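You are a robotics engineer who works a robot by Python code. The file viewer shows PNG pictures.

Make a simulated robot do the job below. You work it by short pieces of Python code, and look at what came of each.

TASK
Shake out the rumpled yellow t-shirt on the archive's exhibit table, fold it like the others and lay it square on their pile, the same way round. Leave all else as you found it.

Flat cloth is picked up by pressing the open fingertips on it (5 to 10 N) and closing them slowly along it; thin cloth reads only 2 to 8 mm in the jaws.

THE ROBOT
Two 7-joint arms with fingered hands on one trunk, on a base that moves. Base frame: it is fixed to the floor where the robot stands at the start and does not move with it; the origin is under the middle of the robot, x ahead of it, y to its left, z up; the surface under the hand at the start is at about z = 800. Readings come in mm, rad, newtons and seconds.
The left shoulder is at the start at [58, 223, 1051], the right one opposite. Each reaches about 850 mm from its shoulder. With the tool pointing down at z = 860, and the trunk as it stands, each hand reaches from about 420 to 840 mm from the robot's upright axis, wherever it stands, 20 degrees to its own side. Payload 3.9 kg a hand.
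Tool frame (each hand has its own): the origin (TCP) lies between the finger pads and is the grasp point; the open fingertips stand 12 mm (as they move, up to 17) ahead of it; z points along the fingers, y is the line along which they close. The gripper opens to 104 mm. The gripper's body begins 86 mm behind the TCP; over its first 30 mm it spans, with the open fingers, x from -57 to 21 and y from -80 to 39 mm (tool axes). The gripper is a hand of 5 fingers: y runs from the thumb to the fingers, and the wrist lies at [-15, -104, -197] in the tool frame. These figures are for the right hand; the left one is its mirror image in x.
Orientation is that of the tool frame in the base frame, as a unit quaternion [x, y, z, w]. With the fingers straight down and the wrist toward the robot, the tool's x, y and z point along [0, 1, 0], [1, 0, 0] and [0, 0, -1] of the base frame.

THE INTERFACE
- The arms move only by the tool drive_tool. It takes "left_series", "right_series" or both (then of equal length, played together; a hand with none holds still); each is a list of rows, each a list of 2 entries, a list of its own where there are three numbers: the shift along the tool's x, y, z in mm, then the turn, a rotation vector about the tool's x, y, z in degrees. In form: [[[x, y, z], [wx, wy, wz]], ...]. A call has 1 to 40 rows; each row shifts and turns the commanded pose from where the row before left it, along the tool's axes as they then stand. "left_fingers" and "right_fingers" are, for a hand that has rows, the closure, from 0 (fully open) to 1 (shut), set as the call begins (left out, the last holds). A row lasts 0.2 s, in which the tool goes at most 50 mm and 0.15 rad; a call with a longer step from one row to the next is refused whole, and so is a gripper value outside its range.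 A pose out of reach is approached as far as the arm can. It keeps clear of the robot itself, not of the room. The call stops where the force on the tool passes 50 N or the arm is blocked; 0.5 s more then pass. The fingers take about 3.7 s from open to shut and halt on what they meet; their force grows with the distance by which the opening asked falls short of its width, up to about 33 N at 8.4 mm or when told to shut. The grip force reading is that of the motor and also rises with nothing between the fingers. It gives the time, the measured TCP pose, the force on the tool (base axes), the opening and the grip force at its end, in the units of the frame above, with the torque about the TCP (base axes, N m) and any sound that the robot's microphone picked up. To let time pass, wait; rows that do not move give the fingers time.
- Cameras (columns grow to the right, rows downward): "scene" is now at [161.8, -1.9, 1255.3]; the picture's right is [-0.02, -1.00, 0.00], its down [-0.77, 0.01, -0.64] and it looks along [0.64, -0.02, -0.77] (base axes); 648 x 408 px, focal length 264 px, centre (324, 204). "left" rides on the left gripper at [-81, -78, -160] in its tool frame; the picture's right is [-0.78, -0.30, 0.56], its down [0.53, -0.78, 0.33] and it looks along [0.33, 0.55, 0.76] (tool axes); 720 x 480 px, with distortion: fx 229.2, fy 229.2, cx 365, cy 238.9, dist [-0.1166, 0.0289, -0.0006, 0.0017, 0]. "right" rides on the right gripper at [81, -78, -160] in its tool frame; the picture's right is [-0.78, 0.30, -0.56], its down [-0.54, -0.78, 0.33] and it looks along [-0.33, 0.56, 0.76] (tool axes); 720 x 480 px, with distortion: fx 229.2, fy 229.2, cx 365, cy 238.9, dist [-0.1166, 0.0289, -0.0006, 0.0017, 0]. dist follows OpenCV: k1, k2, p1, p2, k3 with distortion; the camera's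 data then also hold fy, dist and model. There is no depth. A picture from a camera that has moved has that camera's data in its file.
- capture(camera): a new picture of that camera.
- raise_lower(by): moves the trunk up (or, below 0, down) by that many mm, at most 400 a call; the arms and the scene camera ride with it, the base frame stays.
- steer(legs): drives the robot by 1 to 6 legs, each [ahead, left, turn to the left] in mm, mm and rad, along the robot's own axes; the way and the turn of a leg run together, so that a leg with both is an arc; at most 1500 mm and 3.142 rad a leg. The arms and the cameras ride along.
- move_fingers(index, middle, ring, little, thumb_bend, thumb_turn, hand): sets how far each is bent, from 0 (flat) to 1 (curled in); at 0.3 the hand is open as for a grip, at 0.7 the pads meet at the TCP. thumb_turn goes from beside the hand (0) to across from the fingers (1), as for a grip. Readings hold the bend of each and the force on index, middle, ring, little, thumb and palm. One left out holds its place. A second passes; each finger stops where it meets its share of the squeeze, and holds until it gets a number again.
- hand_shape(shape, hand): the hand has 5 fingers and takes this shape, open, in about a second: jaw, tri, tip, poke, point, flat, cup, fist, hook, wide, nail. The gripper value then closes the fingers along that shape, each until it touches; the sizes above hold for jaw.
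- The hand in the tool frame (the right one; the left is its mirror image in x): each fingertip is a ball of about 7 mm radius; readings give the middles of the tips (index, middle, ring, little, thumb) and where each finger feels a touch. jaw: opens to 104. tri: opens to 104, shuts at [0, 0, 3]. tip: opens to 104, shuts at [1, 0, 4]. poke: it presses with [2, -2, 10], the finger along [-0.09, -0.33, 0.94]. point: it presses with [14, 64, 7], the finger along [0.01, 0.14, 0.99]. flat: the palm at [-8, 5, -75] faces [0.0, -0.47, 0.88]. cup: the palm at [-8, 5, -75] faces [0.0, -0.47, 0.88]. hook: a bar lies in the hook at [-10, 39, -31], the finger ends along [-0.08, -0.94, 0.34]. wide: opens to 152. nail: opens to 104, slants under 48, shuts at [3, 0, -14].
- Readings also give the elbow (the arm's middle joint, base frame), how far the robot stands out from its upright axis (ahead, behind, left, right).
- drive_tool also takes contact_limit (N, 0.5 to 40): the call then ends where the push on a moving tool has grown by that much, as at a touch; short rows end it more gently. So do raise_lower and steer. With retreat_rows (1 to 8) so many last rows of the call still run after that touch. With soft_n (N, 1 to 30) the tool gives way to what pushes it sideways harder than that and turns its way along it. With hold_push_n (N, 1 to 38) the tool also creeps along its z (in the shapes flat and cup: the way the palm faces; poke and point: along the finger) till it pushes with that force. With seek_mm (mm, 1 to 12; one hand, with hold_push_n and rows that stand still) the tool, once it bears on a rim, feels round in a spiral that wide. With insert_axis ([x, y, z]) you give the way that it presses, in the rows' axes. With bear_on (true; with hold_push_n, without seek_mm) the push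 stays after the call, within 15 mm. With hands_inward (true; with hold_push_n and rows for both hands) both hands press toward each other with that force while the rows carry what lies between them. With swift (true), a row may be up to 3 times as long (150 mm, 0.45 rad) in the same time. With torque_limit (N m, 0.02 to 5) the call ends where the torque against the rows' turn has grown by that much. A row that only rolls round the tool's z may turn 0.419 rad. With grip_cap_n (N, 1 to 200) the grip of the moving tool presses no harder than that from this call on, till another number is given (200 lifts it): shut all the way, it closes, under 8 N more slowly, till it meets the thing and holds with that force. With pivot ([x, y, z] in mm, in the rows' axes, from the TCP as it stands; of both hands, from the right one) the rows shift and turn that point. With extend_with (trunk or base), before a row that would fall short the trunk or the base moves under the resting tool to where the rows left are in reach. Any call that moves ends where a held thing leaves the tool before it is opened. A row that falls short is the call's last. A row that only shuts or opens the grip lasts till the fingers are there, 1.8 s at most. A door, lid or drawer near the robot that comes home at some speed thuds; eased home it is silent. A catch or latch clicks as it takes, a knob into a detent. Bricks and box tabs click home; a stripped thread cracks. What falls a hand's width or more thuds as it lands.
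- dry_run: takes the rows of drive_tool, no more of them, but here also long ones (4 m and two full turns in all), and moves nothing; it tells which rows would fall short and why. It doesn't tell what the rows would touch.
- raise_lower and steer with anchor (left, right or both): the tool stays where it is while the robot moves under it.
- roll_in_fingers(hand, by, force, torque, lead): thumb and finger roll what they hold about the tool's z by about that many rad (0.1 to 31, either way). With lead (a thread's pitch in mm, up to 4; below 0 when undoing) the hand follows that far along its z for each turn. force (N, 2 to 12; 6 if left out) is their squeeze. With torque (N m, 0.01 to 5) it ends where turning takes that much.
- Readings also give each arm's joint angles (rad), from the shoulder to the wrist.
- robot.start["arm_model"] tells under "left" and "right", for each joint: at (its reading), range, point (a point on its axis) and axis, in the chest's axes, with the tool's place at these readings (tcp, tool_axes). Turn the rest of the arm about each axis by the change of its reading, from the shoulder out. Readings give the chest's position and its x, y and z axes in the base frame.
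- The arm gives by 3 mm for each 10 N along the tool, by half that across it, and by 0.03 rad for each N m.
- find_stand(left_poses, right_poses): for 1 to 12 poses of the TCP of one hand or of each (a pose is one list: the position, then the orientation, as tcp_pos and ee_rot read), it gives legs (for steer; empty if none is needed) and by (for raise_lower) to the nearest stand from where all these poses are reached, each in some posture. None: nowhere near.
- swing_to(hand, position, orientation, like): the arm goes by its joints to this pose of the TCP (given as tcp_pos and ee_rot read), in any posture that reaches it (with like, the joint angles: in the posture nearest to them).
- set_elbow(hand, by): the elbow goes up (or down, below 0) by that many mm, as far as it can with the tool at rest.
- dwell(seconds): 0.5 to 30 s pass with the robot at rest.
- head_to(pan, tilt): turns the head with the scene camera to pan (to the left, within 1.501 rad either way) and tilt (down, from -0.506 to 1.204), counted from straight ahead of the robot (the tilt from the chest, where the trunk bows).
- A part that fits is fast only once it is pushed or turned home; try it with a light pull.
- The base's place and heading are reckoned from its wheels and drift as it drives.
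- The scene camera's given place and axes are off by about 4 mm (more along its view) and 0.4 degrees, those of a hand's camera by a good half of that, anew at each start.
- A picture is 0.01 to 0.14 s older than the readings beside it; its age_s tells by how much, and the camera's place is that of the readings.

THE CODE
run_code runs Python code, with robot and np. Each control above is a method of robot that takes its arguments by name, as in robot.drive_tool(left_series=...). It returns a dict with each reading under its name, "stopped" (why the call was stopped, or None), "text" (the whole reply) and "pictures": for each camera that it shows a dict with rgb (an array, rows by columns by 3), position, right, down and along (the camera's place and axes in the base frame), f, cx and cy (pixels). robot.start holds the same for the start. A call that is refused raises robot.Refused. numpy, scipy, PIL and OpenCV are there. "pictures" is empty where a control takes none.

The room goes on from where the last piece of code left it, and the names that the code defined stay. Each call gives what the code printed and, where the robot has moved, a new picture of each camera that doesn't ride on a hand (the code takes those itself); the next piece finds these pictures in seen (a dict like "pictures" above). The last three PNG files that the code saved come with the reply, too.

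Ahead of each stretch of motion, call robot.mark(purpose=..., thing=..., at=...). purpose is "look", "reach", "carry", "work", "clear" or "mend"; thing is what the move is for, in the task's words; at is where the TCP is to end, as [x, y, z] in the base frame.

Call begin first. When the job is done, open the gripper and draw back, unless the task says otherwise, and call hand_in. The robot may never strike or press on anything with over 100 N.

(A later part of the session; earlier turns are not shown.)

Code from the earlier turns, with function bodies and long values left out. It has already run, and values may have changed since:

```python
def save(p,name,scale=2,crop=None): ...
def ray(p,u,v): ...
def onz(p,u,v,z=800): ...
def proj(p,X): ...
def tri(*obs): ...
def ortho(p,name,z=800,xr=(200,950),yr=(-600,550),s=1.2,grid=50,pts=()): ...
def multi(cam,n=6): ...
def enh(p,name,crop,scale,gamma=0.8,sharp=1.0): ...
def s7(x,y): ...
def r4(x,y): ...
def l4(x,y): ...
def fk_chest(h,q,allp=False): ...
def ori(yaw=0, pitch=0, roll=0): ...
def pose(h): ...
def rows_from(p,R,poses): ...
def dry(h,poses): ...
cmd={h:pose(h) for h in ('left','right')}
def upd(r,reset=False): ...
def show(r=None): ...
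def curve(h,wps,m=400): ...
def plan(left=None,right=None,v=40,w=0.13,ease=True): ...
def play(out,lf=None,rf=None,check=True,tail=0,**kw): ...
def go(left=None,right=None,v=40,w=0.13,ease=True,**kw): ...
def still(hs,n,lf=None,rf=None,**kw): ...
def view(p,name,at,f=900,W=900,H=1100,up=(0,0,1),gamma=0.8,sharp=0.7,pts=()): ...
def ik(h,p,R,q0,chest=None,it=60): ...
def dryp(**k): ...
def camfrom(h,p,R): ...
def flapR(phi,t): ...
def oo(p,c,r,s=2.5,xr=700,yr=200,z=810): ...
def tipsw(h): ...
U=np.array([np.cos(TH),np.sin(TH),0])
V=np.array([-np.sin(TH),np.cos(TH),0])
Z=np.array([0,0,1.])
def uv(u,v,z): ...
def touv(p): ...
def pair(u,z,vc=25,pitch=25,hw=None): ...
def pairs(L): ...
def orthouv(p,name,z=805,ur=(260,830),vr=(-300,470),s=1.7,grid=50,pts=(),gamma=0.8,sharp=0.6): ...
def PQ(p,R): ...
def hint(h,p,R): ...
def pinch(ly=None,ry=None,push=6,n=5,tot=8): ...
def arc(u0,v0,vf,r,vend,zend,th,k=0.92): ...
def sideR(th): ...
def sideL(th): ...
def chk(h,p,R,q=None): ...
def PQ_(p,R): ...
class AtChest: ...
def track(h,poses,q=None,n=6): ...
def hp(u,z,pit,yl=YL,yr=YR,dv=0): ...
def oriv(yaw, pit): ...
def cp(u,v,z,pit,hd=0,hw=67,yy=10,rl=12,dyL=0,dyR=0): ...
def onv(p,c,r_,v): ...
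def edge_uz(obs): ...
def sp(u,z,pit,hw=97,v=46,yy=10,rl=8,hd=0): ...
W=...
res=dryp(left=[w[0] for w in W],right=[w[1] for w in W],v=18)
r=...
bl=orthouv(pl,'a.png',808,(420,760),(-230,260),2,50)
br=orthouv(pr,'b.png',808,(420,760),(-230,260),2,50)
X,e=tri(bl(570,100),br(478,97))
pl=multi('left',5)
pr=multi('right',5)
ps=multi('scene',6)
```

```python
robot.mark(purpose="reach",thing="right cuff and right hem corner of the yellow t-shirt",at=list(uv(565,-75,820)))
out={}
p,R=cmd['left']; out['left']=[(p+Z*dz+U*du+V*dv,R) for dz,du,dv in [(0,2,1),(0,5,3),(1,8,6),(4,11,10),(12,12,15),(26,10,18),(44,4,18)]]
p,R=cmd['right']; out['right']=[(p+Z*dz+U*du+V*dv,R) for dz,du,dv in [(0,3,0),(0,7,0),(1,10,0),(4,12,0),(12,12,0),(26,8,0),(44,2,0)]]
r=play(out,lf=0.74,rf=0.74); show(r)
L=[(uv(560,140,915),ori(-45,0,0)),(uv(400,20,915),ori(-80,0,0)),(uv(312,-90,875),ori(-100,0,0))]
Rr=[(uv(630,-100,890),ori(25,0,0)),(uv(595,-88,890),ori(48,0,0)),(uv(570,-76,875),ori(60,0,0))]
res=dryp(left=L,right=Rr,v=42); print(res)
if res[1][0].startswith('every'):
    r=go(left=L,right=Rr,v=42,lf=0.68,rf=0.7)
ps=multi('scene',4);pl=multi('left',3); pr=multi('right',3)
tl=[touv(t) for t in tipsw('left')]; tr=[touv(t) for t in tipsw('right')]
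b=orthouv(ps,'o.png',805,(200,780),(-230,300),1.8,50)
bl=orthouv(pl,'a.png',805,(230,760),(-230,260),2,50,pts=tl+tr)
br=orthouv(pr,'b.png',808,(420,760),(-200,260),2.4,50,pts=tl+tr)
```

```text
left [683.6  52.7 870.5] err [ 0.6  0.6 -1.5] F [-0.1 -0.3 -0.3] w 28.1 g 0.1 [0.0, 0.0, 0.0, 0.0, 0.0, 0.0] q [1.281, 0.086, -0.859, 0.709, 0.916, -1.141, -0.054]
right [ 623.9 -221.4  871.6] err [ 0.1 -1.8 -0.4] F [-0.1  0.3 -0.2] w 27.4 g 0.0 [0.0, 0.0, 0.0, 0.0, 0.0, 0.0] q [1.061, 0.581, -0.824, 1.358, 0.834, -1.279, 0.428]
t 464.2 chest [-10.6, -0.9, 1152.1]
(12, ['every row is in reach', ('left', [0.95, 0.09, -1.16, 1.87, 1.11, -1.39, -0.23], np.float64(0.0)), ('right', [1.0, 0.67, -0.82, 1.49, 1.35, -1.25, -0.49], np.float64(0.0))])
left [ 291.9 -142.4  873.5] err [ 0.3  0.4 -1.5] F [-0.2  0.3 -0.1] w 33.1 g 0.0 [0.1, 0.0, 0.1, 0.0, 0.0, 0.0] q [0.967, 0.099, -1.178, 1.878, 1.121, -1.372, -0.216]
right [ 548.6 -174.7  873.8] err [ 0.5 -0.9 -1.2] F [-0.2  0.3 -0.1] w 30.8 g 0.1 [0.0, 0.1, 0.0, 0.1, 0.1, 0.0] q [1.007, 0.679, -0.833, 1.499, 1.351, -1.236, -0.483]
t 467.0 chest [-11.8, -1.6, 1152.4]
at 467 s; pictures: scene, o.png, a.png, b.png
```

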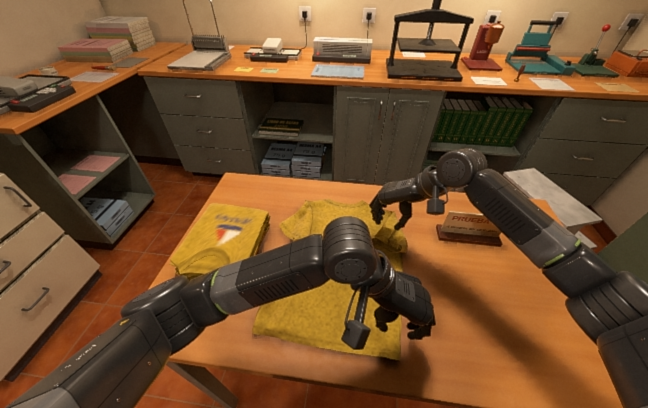

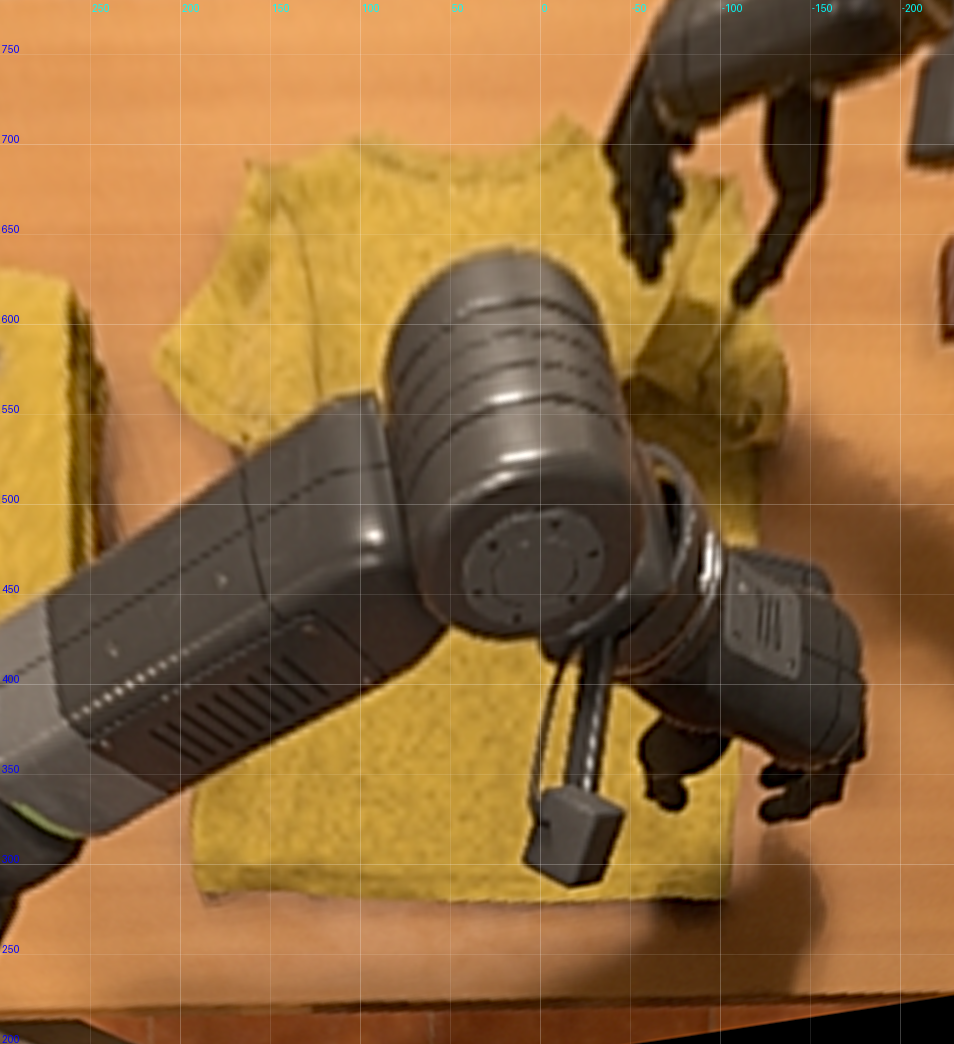

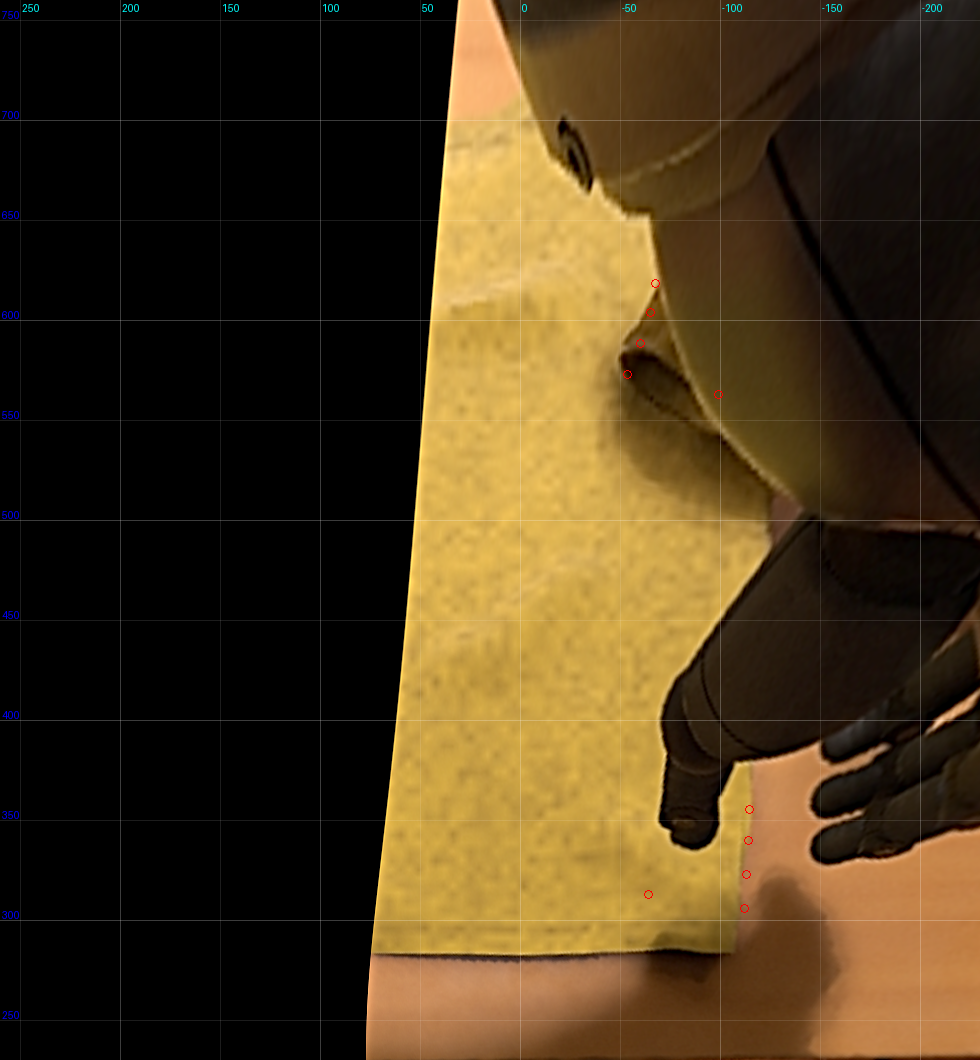

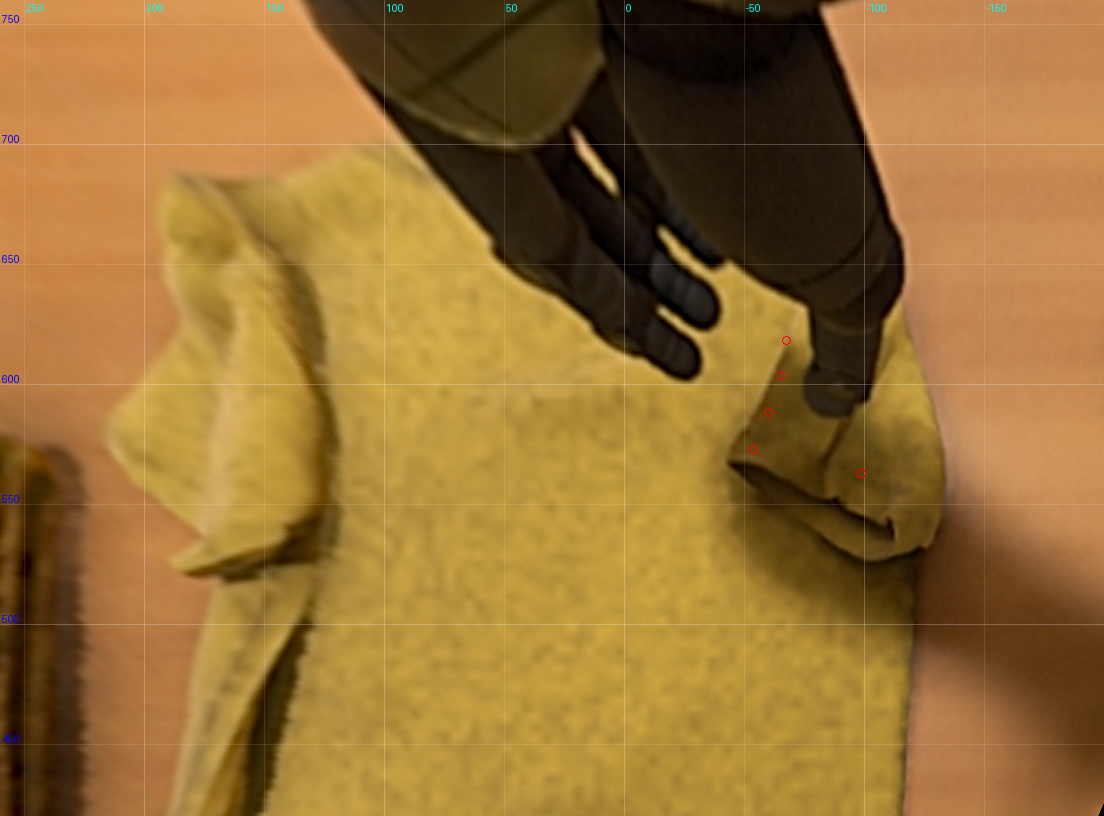

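```python
X,e=tri(bl(620,356),br(730,460),b(625,378)); print('cuff top',touv(X),e)
q=view(pr,'a.png',uv(580,-80,815),f=1300,W=1000,H=800,up=(1,0,0.3))
print(np.round(tl),np.round(tr))
```

```text
cuff top [563.6 -47.1 815.8] [1.3, 1.1, 2.2]
[[ 306. -112.  869.]
 [ 323. -113.  870.]
 [ 340. -114.  874.]
 [ 355. -115.  886.]
 [ 313.  -64.  870.]] [[573. -54. 870.]
 [588. -60. 870.]
 [604. -65. 873.]
 [618. -68. 886.]
 [563. -99. 871.]]
at 467 s; pictures: a.png
```

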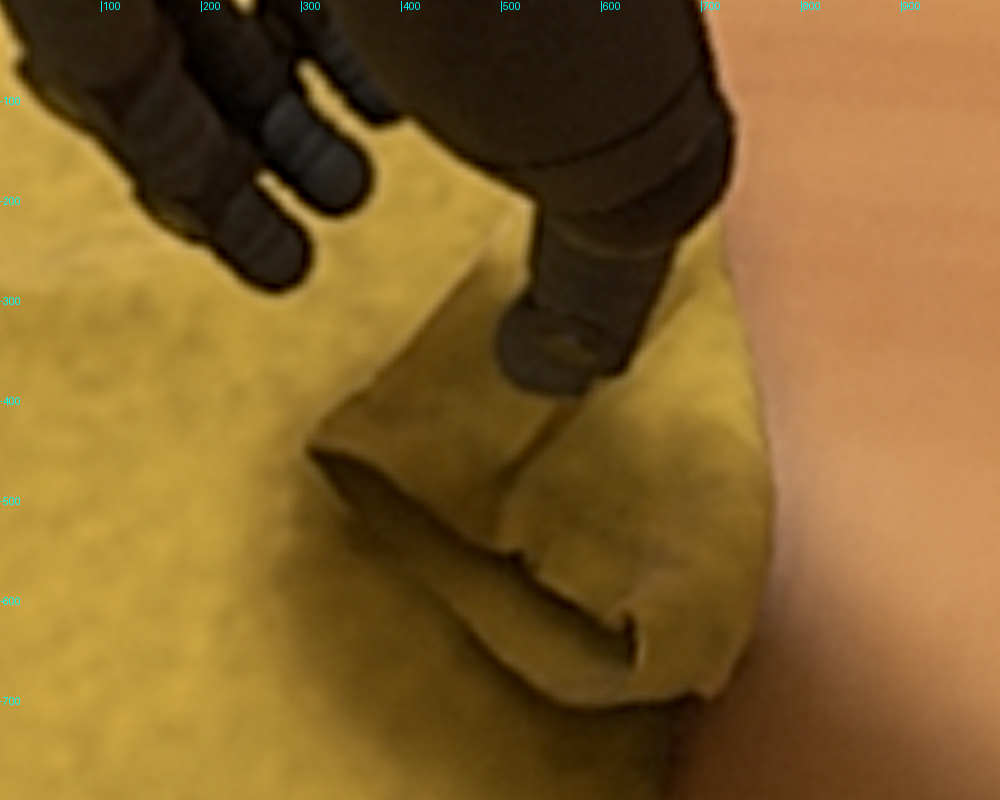

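```python
RC=ori(54,0,0); LH=ori(-101,-2,0)
r=go(left=[(uv(305,-98,845),LH),(uv(305,-99,825),LH)],right=[(uv(575,-65,850),RC),(uv(576,-64,829),RC)],v=14)
r=go(left=[(uv(305,-99,807),LH)],right=[(uv(576,-64,816),RC)],v=3,ease=False,contact_limit=4)
r=still(['left'],3,hold_push_n=6)
print(np.round([touv(t) for t in tipsw('left')]),np.round([touv(t) for t in tipsw('right')]))
pr=multi('right',3); q=view(pr,'a.png',uv(580,-65,815),f=1400,W=1000,H=700,up=(1,0,0.3))
```

```text
left [ 283.  -149.7  823.8] err [-0.2  0.8 -1.2] F [-0.1 -0.4  0.2] w 33.1 g 0.2 [0.0, 0.0, 0.0, 0.0, 0.1, 0.1] q [0.908, 0.086, -1.264, 1.815, 1.044, -1.314, -0.262]
right [ 556.9 -164.9  828. ] err [ 0.8 -1.9 -1. ] F [ 0.   0.4 -0.2] w 30.8 g 0.1 [0.1, 0.0, 0.0, 0.0, 0.0, 0.0] q [0.941, 0.641, -0.86, 1.466, 1.232, -1.129, -0.391]
t 468.6 chest [-12.0, -1.7, 1152.4]
STOPPED stopped in row 7 (left hand): the force on the tool changed by as much as was asked; the commanded pose now lies on the row's line, as far along as the tool got
left [ 283.1 -150.   813.1] err [0. 0. 0.] F [-0.1  0.3  2.6] w 32.9 g 0.1 [1.9, 0.1, 0.0, 0.0, 0.0, 0.1] q [0.892, 0.089, -1.274, 1.799, 1.031, -1.293, -0.279]
right [ 556.2 -164.9  819. ] err [0. 0. 0.] F [-0.2  0.3  0.1] w 30.9 g 0.0 [0.0, 0.0, 0.1, 0.0, 0.0, 0.0] q [0.927, 0.637, -0.862, 1.457, 1.227, -1.112, -0.401]
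t 470.4 chest [-12.0, -1.5, 1152.4]
left [ 283.2 -150.   813. ] err [0. 0. 0.] F [-1.1  1.3  6.4] w 32.9 g 0.0 [5.9, 0.0, 0.1, 0.0, 0.0, 0.0] q [0.89, 0.091, -1.272, 1.796, 1.035, -1.29, -0.284]
right [ 556.9 -164.9  818.9] err [0. 0. 0.] F [-0.3  0.3  0. ] w 30.9 g 0.0 [0.0, 0.0, 0.0, 0.0, 0.0, 0.1] q [0.929, 0.635, -0.862, 1.452, 1.229, -1.112, -0.405]
t 471.6 chest [-12.5, -1.2, 1152.4]
[[ 298. -121.  808.]
 [ 315. -122.  808.]
 [ 332. -124.  812.]
 [ 347. -125.  825.]
 [ 306.  -73.  811.]] [[582. -43. 815.]
 [596. -51. 815.]
 [611. -58. 818.]
 [625. -62. 832.]
 [567. -87. 816.]]
at 472 s; pictures: scene, a.png
```

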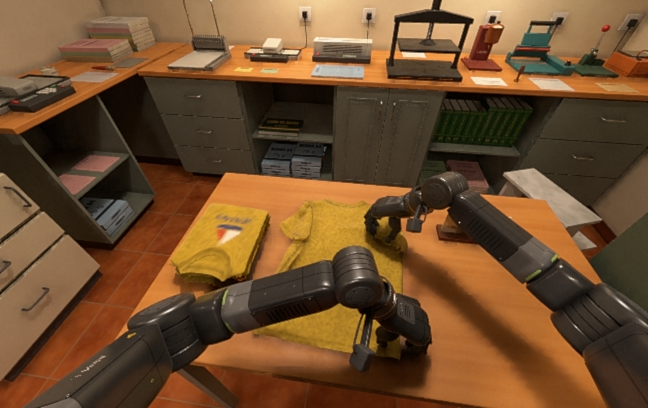

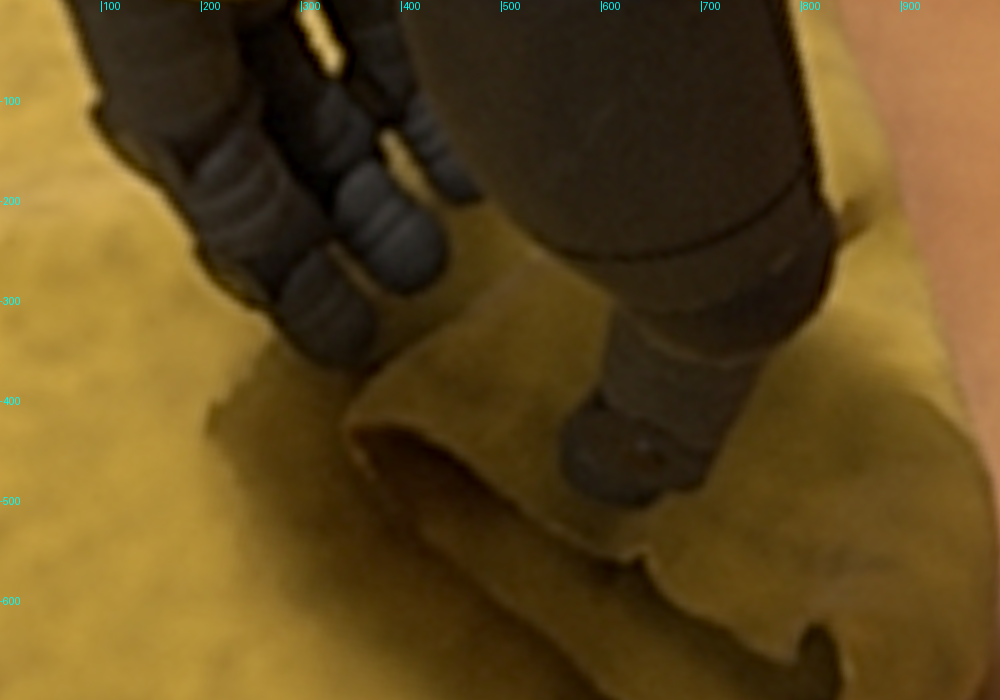

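```python
rows=[[[0,-10/6,0.3/6],[0,0,0]]]*6+[[[0,0,0],[0,0,0]]]*4
r=robot.drive_tool(left_series=rows,left_fingers=1.0,hold_push_n=6); upd(r,True); show(r)
rows=[[[0,-1,3],[0,0,0]]]+[[[0,-1.2,0],[0,0,0]]]*5+[[[0,0,0],[0,0,0]]]*3
r=robot.drive_tool(right_series=rows,right_fingers=1.0); upd(r,True); show(r)
G={h:touv(pose(h)[0]) for h in cmd}; print(G)
robot.mark(purpose="work",thing="right side of the yellow t-shirt, fold in",at=list(uv(612,55,826)))
r=go(left=[(uv(G['left'][0],G['left'][1]+6,840),LH),(uv(G['left'][0],-62,852),ori(-101,-6,0))],right=[(uv(577,-60,845),RC),(uv(588,-35,868),ori(45,0,0))],v=12)
ps=multi('scene',3);pl=multi('left',3); pr=multi('right',3)
q=view(pr,'a.png',uv(590,-50,825),f=800,W=1000,H=800,up=(1,0,0.3))
q2=view(pl,'b.png',uv(380,-70,820),f=600,W=1000,H=800)
```

```text
left [ 284.9 -140.1  813.4] err [0. 0. 0.] F [-1.   1.2  6.4] w 0.0 g 33.3 [0.0, 0.0, 0.0, 0.0, 0.0, 0.0] q [0.89, 0.117, -1.267, 1.82, 1.042, -1.295, -0.29]
right [ 556.7 -164.8  819.7] err [0. 0. 0.] F [-0.3  0.3  0. ] w 30.9 g 0.0 [0.0, 0.0, 0.0, 0.0, 0.1, 0.0] q [0.929, 0.635, -0.862, 1.454, 1.229, -1.114, -0.405]
t 473.9 chest [-12.6, -1.1, 1152.4]
left [ 284.8 -140.2  813.4] err [0. 0. 0.] F [-0.5  1.3  6.1] w 0.0 g 32.6 [0.0, 0.0, 0.1, 0.0, 0.1, 0.1] q [0.89, 0.117, -1.267, 1.82, 1.042, -1.295, -0.29]
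right [ 553.  -170.4  816.5] err [0. 0. 0.] F [-0.6  0.2  1.7] w 0.0 g 33.0 [0.0, 0.1, 0.0, 0.0, 0.0, 0.0] q [0.915, 0.651, -0.857, 1.464, 1.234, -1.107, -0.412]
t 476.7 chest [-12.7, -1.2, 1152.4]
{'left': array([304.8, -88.6, 813.4]), 'right': array([574.2, -71.8, 816.5])}
left [ 290.  -114.   849.4] err [ 0.6 -0.  -2.6] F [-0.2 -0.3  0. ] w 0.0 g 33.7 [0.0, 0.0, 0.1, 0.1, 0.0, 0.0] q [0.97, 0.14, -1.227, 1.894, 1.112, -1.421, -0.225]
right [ 573.7 -136.4  867.7] err [ 0.7  0.2 -0.3] F [-0.2  0.2 -0.3] w 0.0 g 32.7 [0.1, 0.1, 0.0, 0.0, 0.1, 0.0] q [1.016, 0.576, -0.864, 1.497, 1.103, -1.183, -0.126]
t 478.4 chest [-11.7, -1.4, 1152.4]
at 482 s; pictures: scene, a.png, b.png
```

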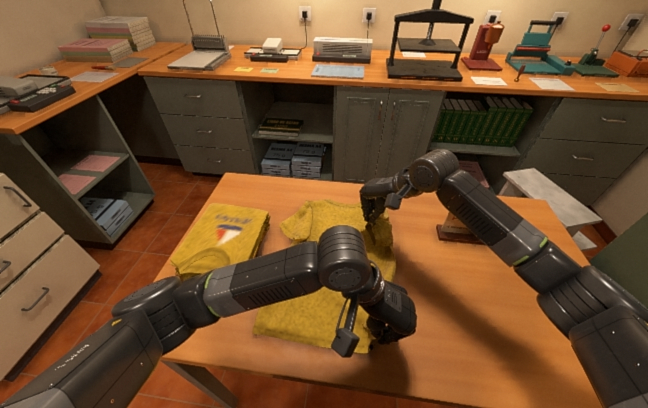

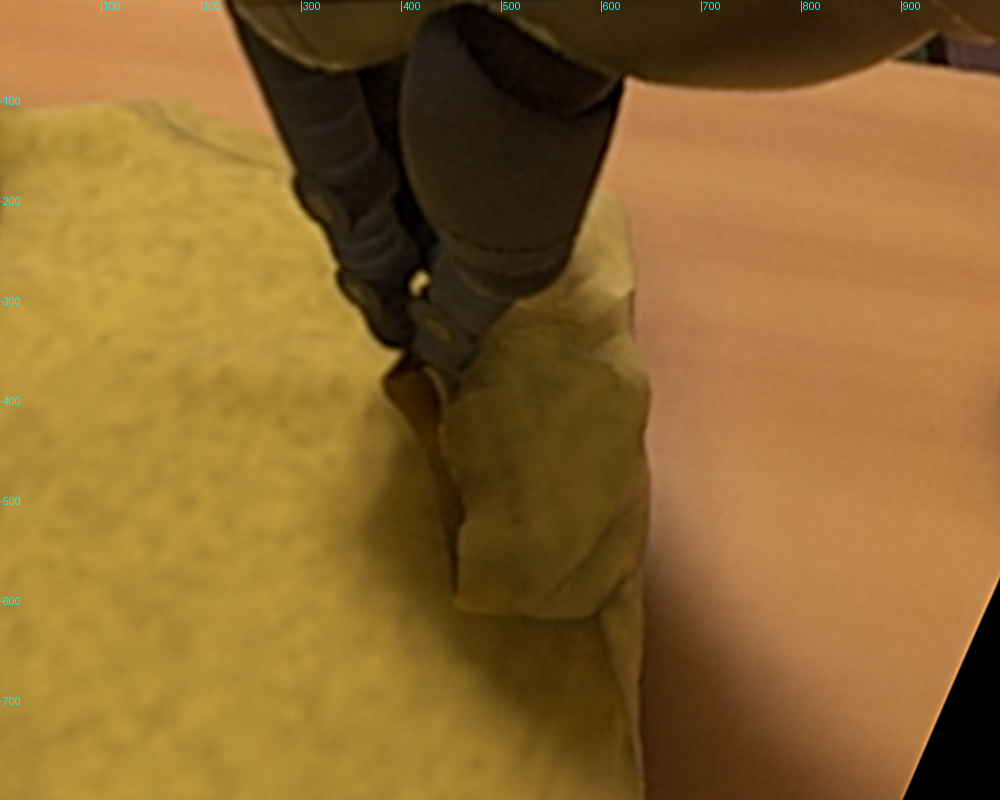

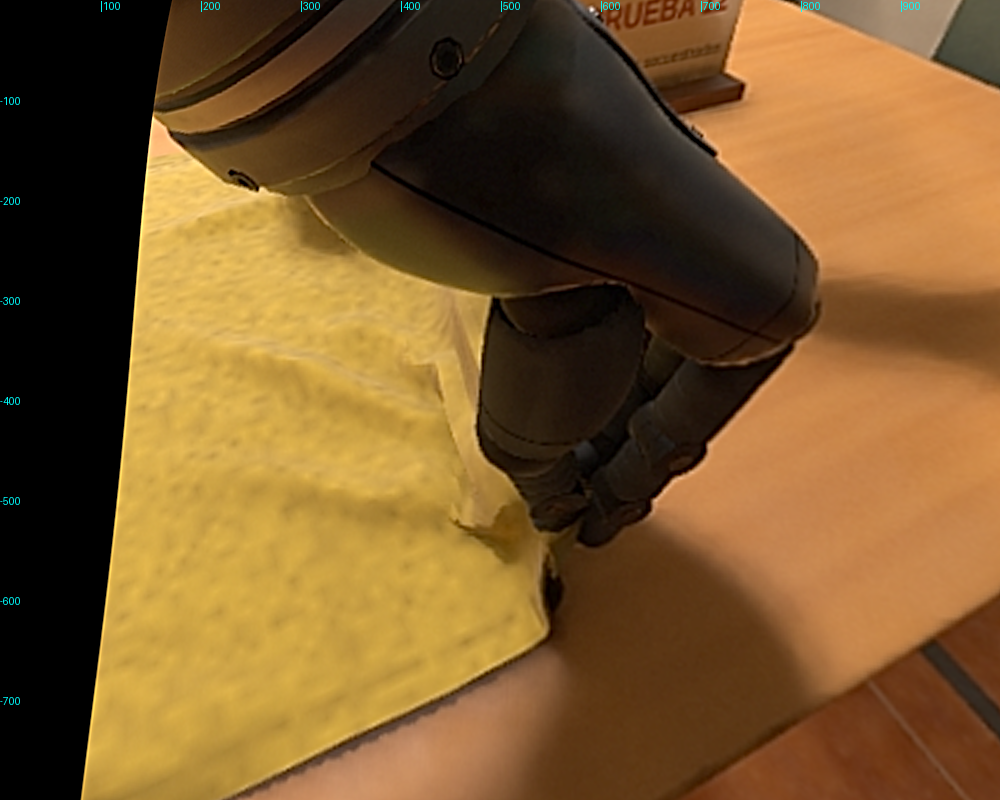

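```python
L=[(uv(305,-38,850),ori(-101,8,0)),(uv(305,-14,828),ori(-101,20,0))]
Rr=[(uv(602,0,862),ori(33,0,0)),(uv(614,32,832),ori(22,0,-4))]
r=go(left=L,right=Rr,v=12,w=0.1)
ps=multi('scene',4);pl=multi('left',3); pr=multi('right',3)
b=orthouv(ps,'o.png',805,(240,760),(-160,260),2,50)
br=orthouv(pr,'a.png',808,(400,760),(-160,260),2.4,20)
q2=view(pl,'b.png',uv(340,-30,815),f=800,W=1000,H=800)
```

```text
left [298.3 -66.2 824.4] err [ 0.4  0.6 -3.6] F [-0.2 -0.1  1. ] w 0.0 g 32.7 [0.0, 0.1, 0.1, 0.0, 0.0, 0.0] q [0.67, 0.469, -1.028, 1.96, 1.393, -1.028, -0.717]
right [610.4 -74.7 832.4] err [0.2 0.4 0.4] F [-0.2  0.3 -0.3] w 0.0 g 33.2 [0.0, 0.0, 0.0, 0.0, 0.0, 0.1] q [1.025, 0.34, -0.967, 1.377, 0.618, -1.204, 0.41]
t 486.9 chest [-11.9, -0.1, 1152.4]
at 487 s; pictures: scene, o.png, a.png, b.png
```

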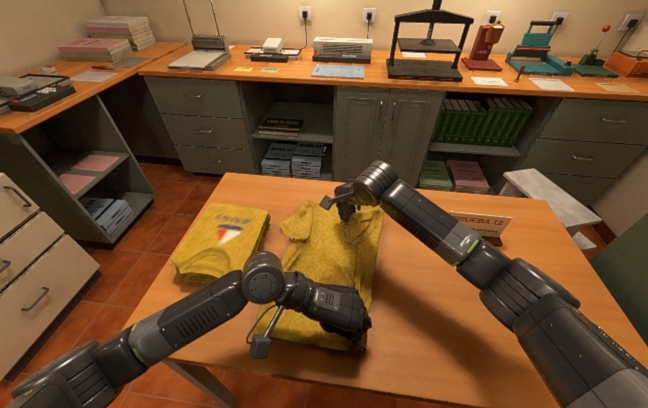

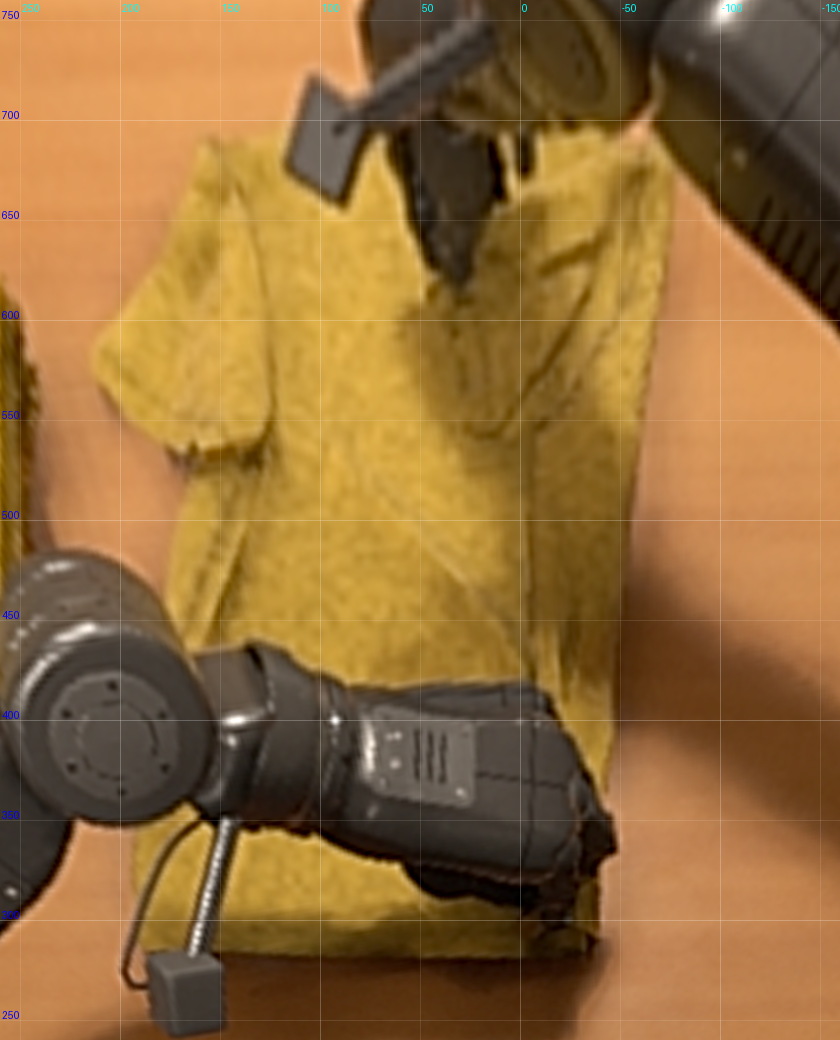

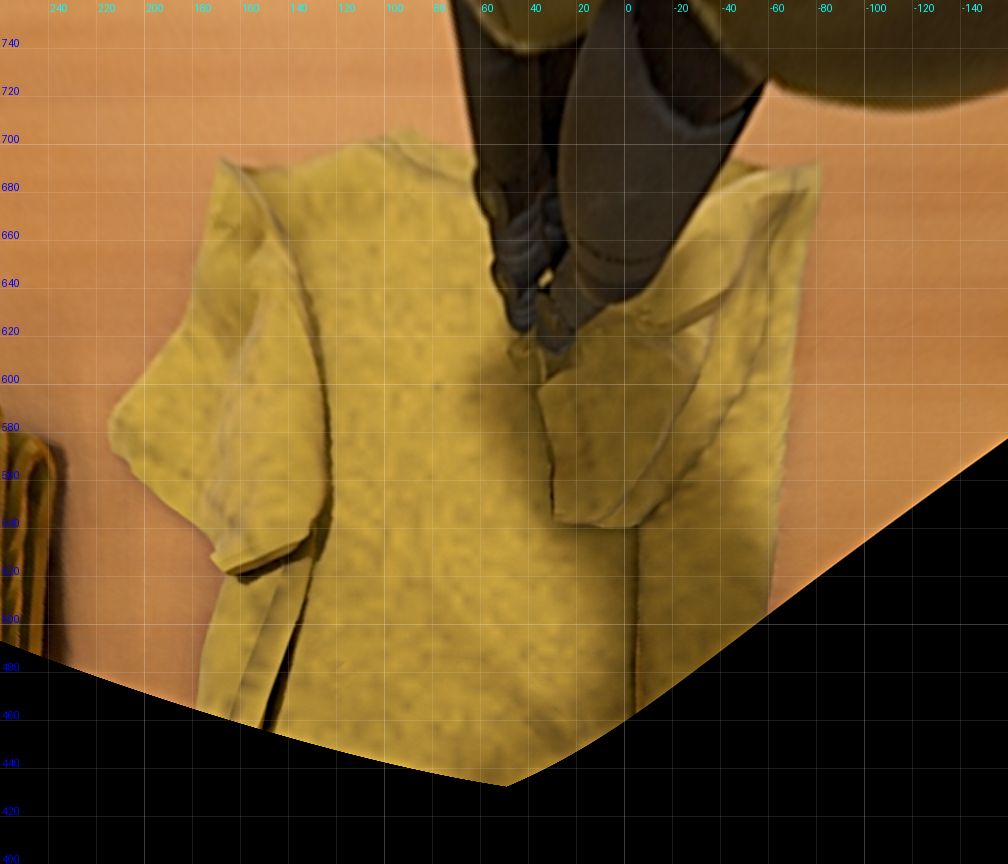

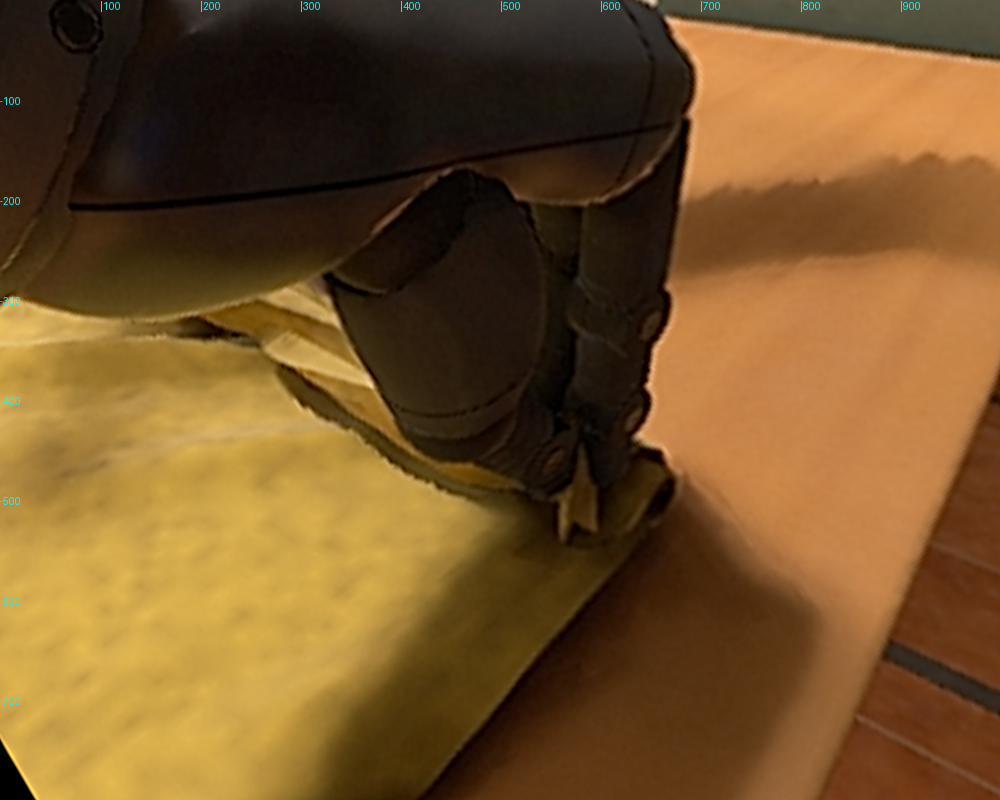

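```python
r=go(right=[(uv(619,66,831),ori(20,0,-4))],v=8)
ps=multi('scene',4); pr=multi('right',3)
b=orthouv(ps,'o.png',805,(240,760),(-160,260),2,50)
br=orthouv(pr,'a.png',808,(400,760),(-160,260),2.4,20)
```

```text
left [298.1 -65.9 824.4] err [ 0.2  0.9 -3.6] F [-0.1  0.2  0.8] w 0.0 g 32.9 [0.1, 0.1, 0.1, 0.0, 0.1, 0.0] q [0.668, 0.469, -1.028, 1.96, 1.391, -1.028, -0.716]
right [620.8 -42.  831. ] err [-0.3  0.5  0. ] F [-0.3  0.1 -0.1] w 0.0 g 33.0 [0.0, 0.1, 0.0, 0.0, 0.0, 0.1] q [1.051, 0.239, -0.983, 1.281, 0.559, -1.204, 0.461]
t 488.2 chest [-11.8, 0.3, 1152.4]
at 488 s; pictures: scene, o.png, a.png
```

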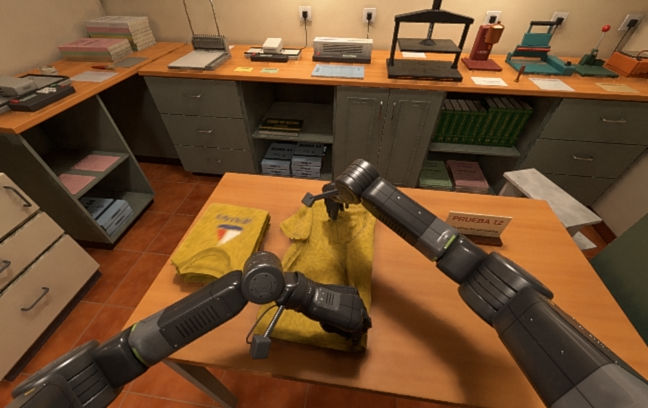

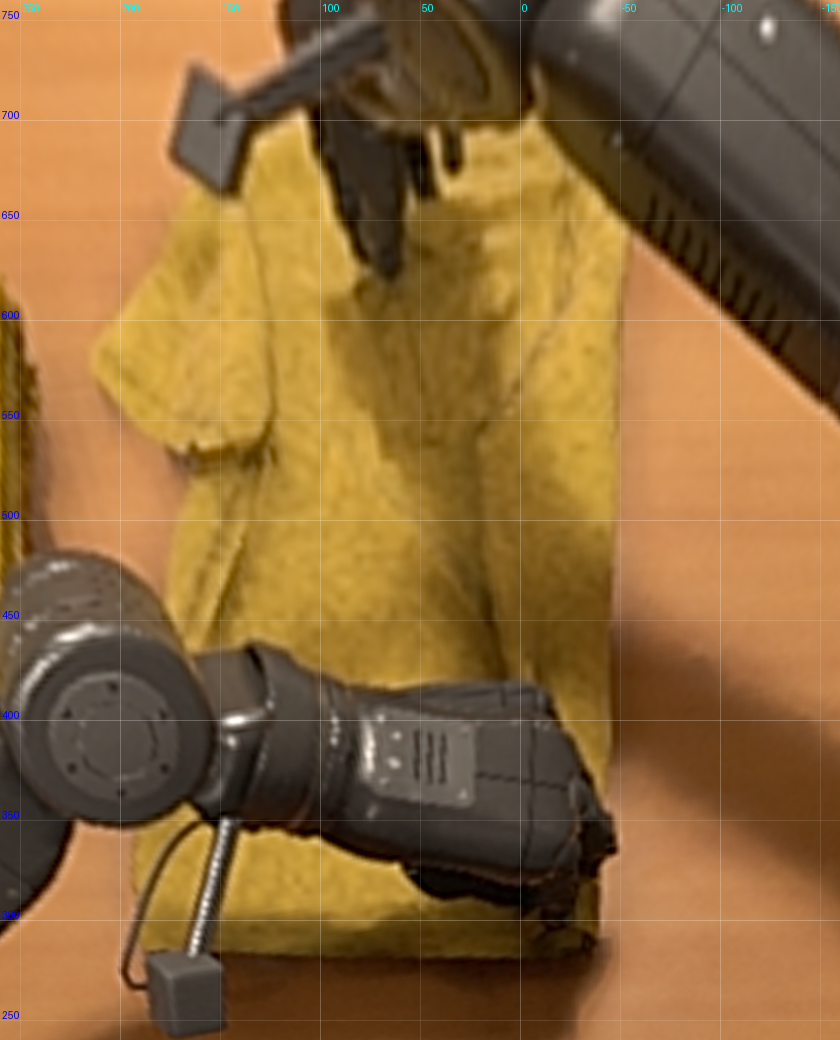

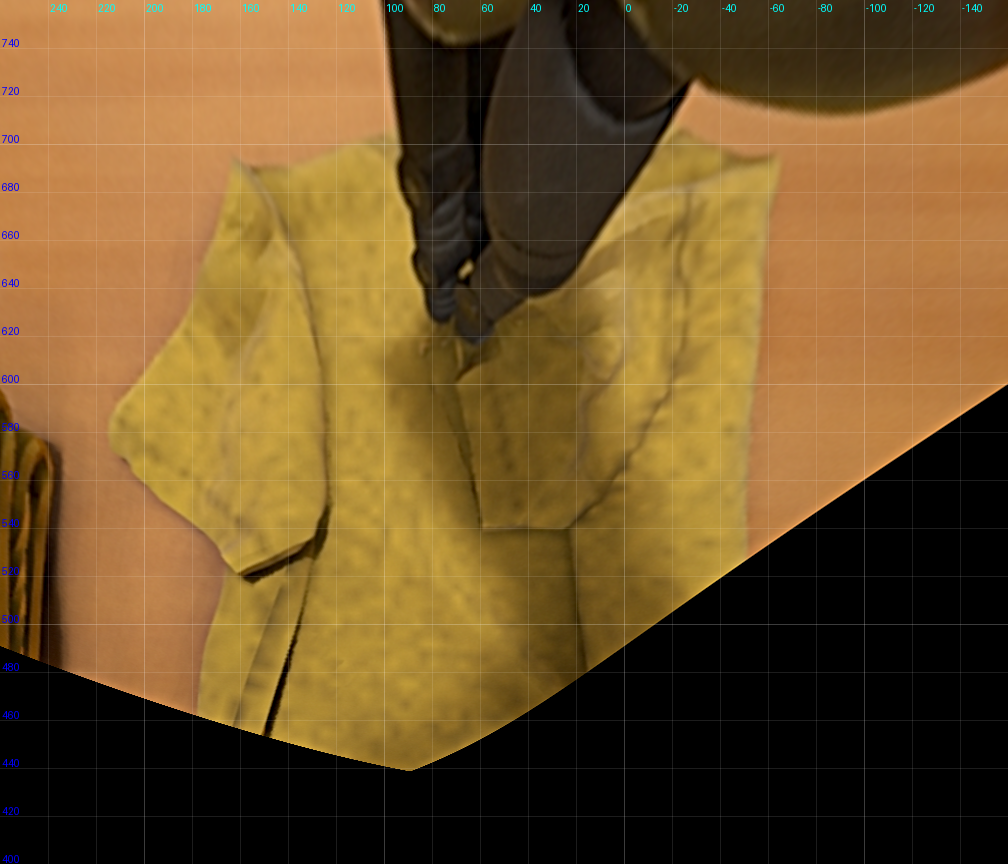

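```python
r=go(right=[(uv(612,79,830),ori(20,0,-4))],v=5)
pr=multi('right',3)
br=orthouv(pr,'a.png',808,(400,760),(-160,260),2.4,20)
robot.mark(purpose="reach",thing="left cuff and left hem corner of the yellow t-shirt",at=list(uv(590,195,815)))
out={}
p,R=cmd['left']; out['left']=[(p+Z*dz+V*dv,R) for dz,dv in [(1,2),(2,5),(4,9),(6,14),(11,20),(22,26),(40,32)]]
p,R=cmd['right']; out['right']=[(p+Z*dz+R[:,1]*dy,R) for dz,dy in [(0,1),(1,3),(3,5),(6,7),(13,8),(26,8),(42,6)]]
r=play(out,lf=0.76,rf=0.76); show(r)
L=[(uv(400,90,915),ori(-95,10,0)),(uv(530,180,915),ori(-80,0,0)),(uv(590,200,885),ori(-70,0,0))]
Rr=[(uv(520,10,915),ori(40,0,0)),(uv(370,60,915),ori(68,0,0)),(uv(312,175,880),ori(80,0,0))]
res=dryp(left=L,right=Rr,v=40); print(res)
```

```text
left [298.1 -65.8 824.4] err [ 0.2  1.  -3.6] F [-0.1  0.   0.9] w 0.0 g 32.9 [0.0, 0.1, 0.1, 0.0, 0.0, 0.0] q [0.668, 0.469, -1.028, 1.96, 1.393, -1.028, -0.717]
right [616.8 -28.1 830.6] err [0.4 0.4 0.6] F [-0.2  0.  -0.2] w 0.0 g 32.7 [0.0, 0.0, 0.0, 0.1, 0.1, 0.1] q [1.049, 0.213, -0.991, 1.281, 0.536, -1.215, 0.485]
t 489.2 chest [-11.8, 0.4, 1152.4]
left [303.4 -34.1 864.3] err [-0.1  1.1 -3.7] F [-0.4 -0.1 -0.3] w 25.6 g 0.1 [0.1, 0.1, 0.0, 0.0, 0.0, 0.0] q [0.714, 0.555, -0.956, 2.046, 1.487, -1.084, -0.682]
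right [622.5 -26.  872.7] err [0.4 0.4 0.7] F [-0.2  0.3 -0.2] w 25.6 g 0.1 [0.0, 0.0, 0.0, 0.0, 0.0, 0.0] q [1.124, 0.209, -0.984, 1.292, 0.588, -1.281, 0.482]
t 491.2 chest [-12.0, 0.4, 1152.9]
(12, ['every row is in reach', ('left', [1.23, 0.35, -0.93, 0.99, 1.43, -1.27, -0.78], np.float64(0.0)), ('right', [0.98, 0.18, -1.15, 1.92, 0.96, -1.36, 0.07], np.float64(0.0))])
at 491 s; pictures: scene, a.png
```

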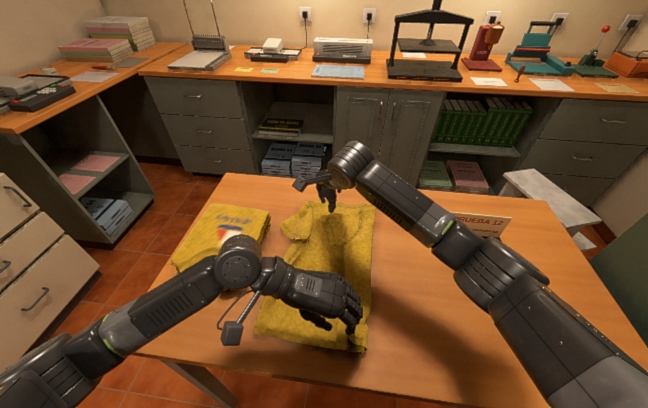

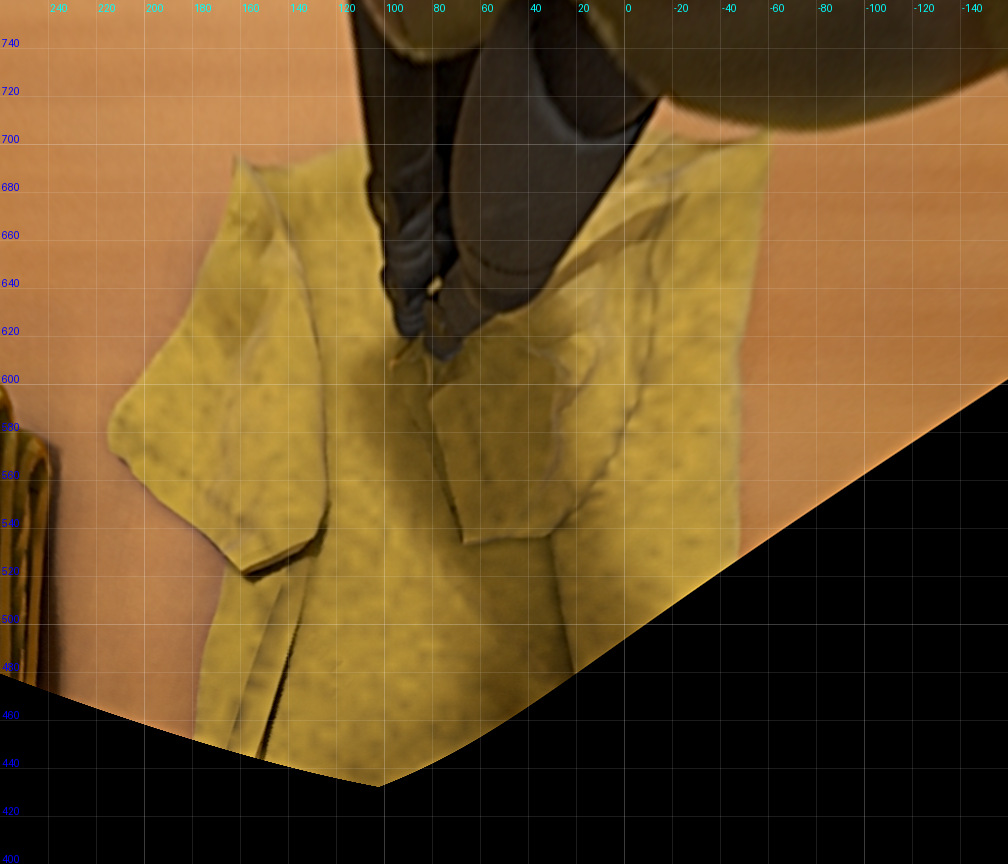

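```python
L=[(uv(305,110,890),ori(-101,8,0)),(uv(305,180,868),ori(-100,0,0))]
Rr=[(uv(605,150,890),ori(33,0,0)),(uv(592,195,872),ori(41,0,0))]
res=dryp(left=L,right=Rr,v=35); print(res)
r=go(left=L,right=Rr,v=35,lf=0.70,rf=0.70)
ps=multi('scene',4);pl=multi('left',3); pr=multi('right',3)
tl=[touv(t) for t in tipsw('left')]; tr=[touv(t) for t in tipsw('right')]
print(np.round(tl),np.round(tr))
b=orthouv(ps,'o.png',805,(240,760),(-110,290),2,50)
bl=orthouv(pl,'a.png',805,(240,760),(-110,290),2,20,pts=tl+tr)
br=orthouv(pr,'b.png',808,(440,760),(-110,290),2.6,20,pts=tl+tr)
```

```text
(6, ['every row is in reach', ('left', [0.82, 0.87, -0.89, 2.1, 1.58, -1.33, -0.74], np.float64(0.0)), ('right', [1.2, -0.03, -0.99, 0.96, 0.82, -1.11, 0.09], np.float64(0.0))])
left [332.5 125.5 864.1] err [ 0.9  1.2 -3.9] F [-0.5 -0.1 -0.1] w 30.8 g 0.1 [0.1, 0.0, 0.0, 0.0, 0.0, 0.0] q [0.817, 0.867, -0.885, 2.094, 1.585, -1.337, -0.745]
right [617.1  90.1 872.5] err [0.2 0.9 0.5] F [-0.1  0.2 -0.1] w 30.4 g 0.1 [0.0, 0.0, 0.1, 0.0, 0.0, 0.0] q [1.215, -0.019, -1.021, 0.983, 0.838, -1.108, 0.117]
t 493.0 chest [-11.7, 1.5, 1152.3]
[[300. 158. 860.]
 [316. 159. 860.]
 [332. 157. 864.]
 [349. 156. 876.]
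 [306. 206. 861.]] [[601. 217. 869.]
 [615. 207. 868.]
 [629. 196. 872.]
 [641. 188. 885.]
 [577. 178. 870.]]
at 493 s; pictures: scene, o.png, a.png, b.png
```

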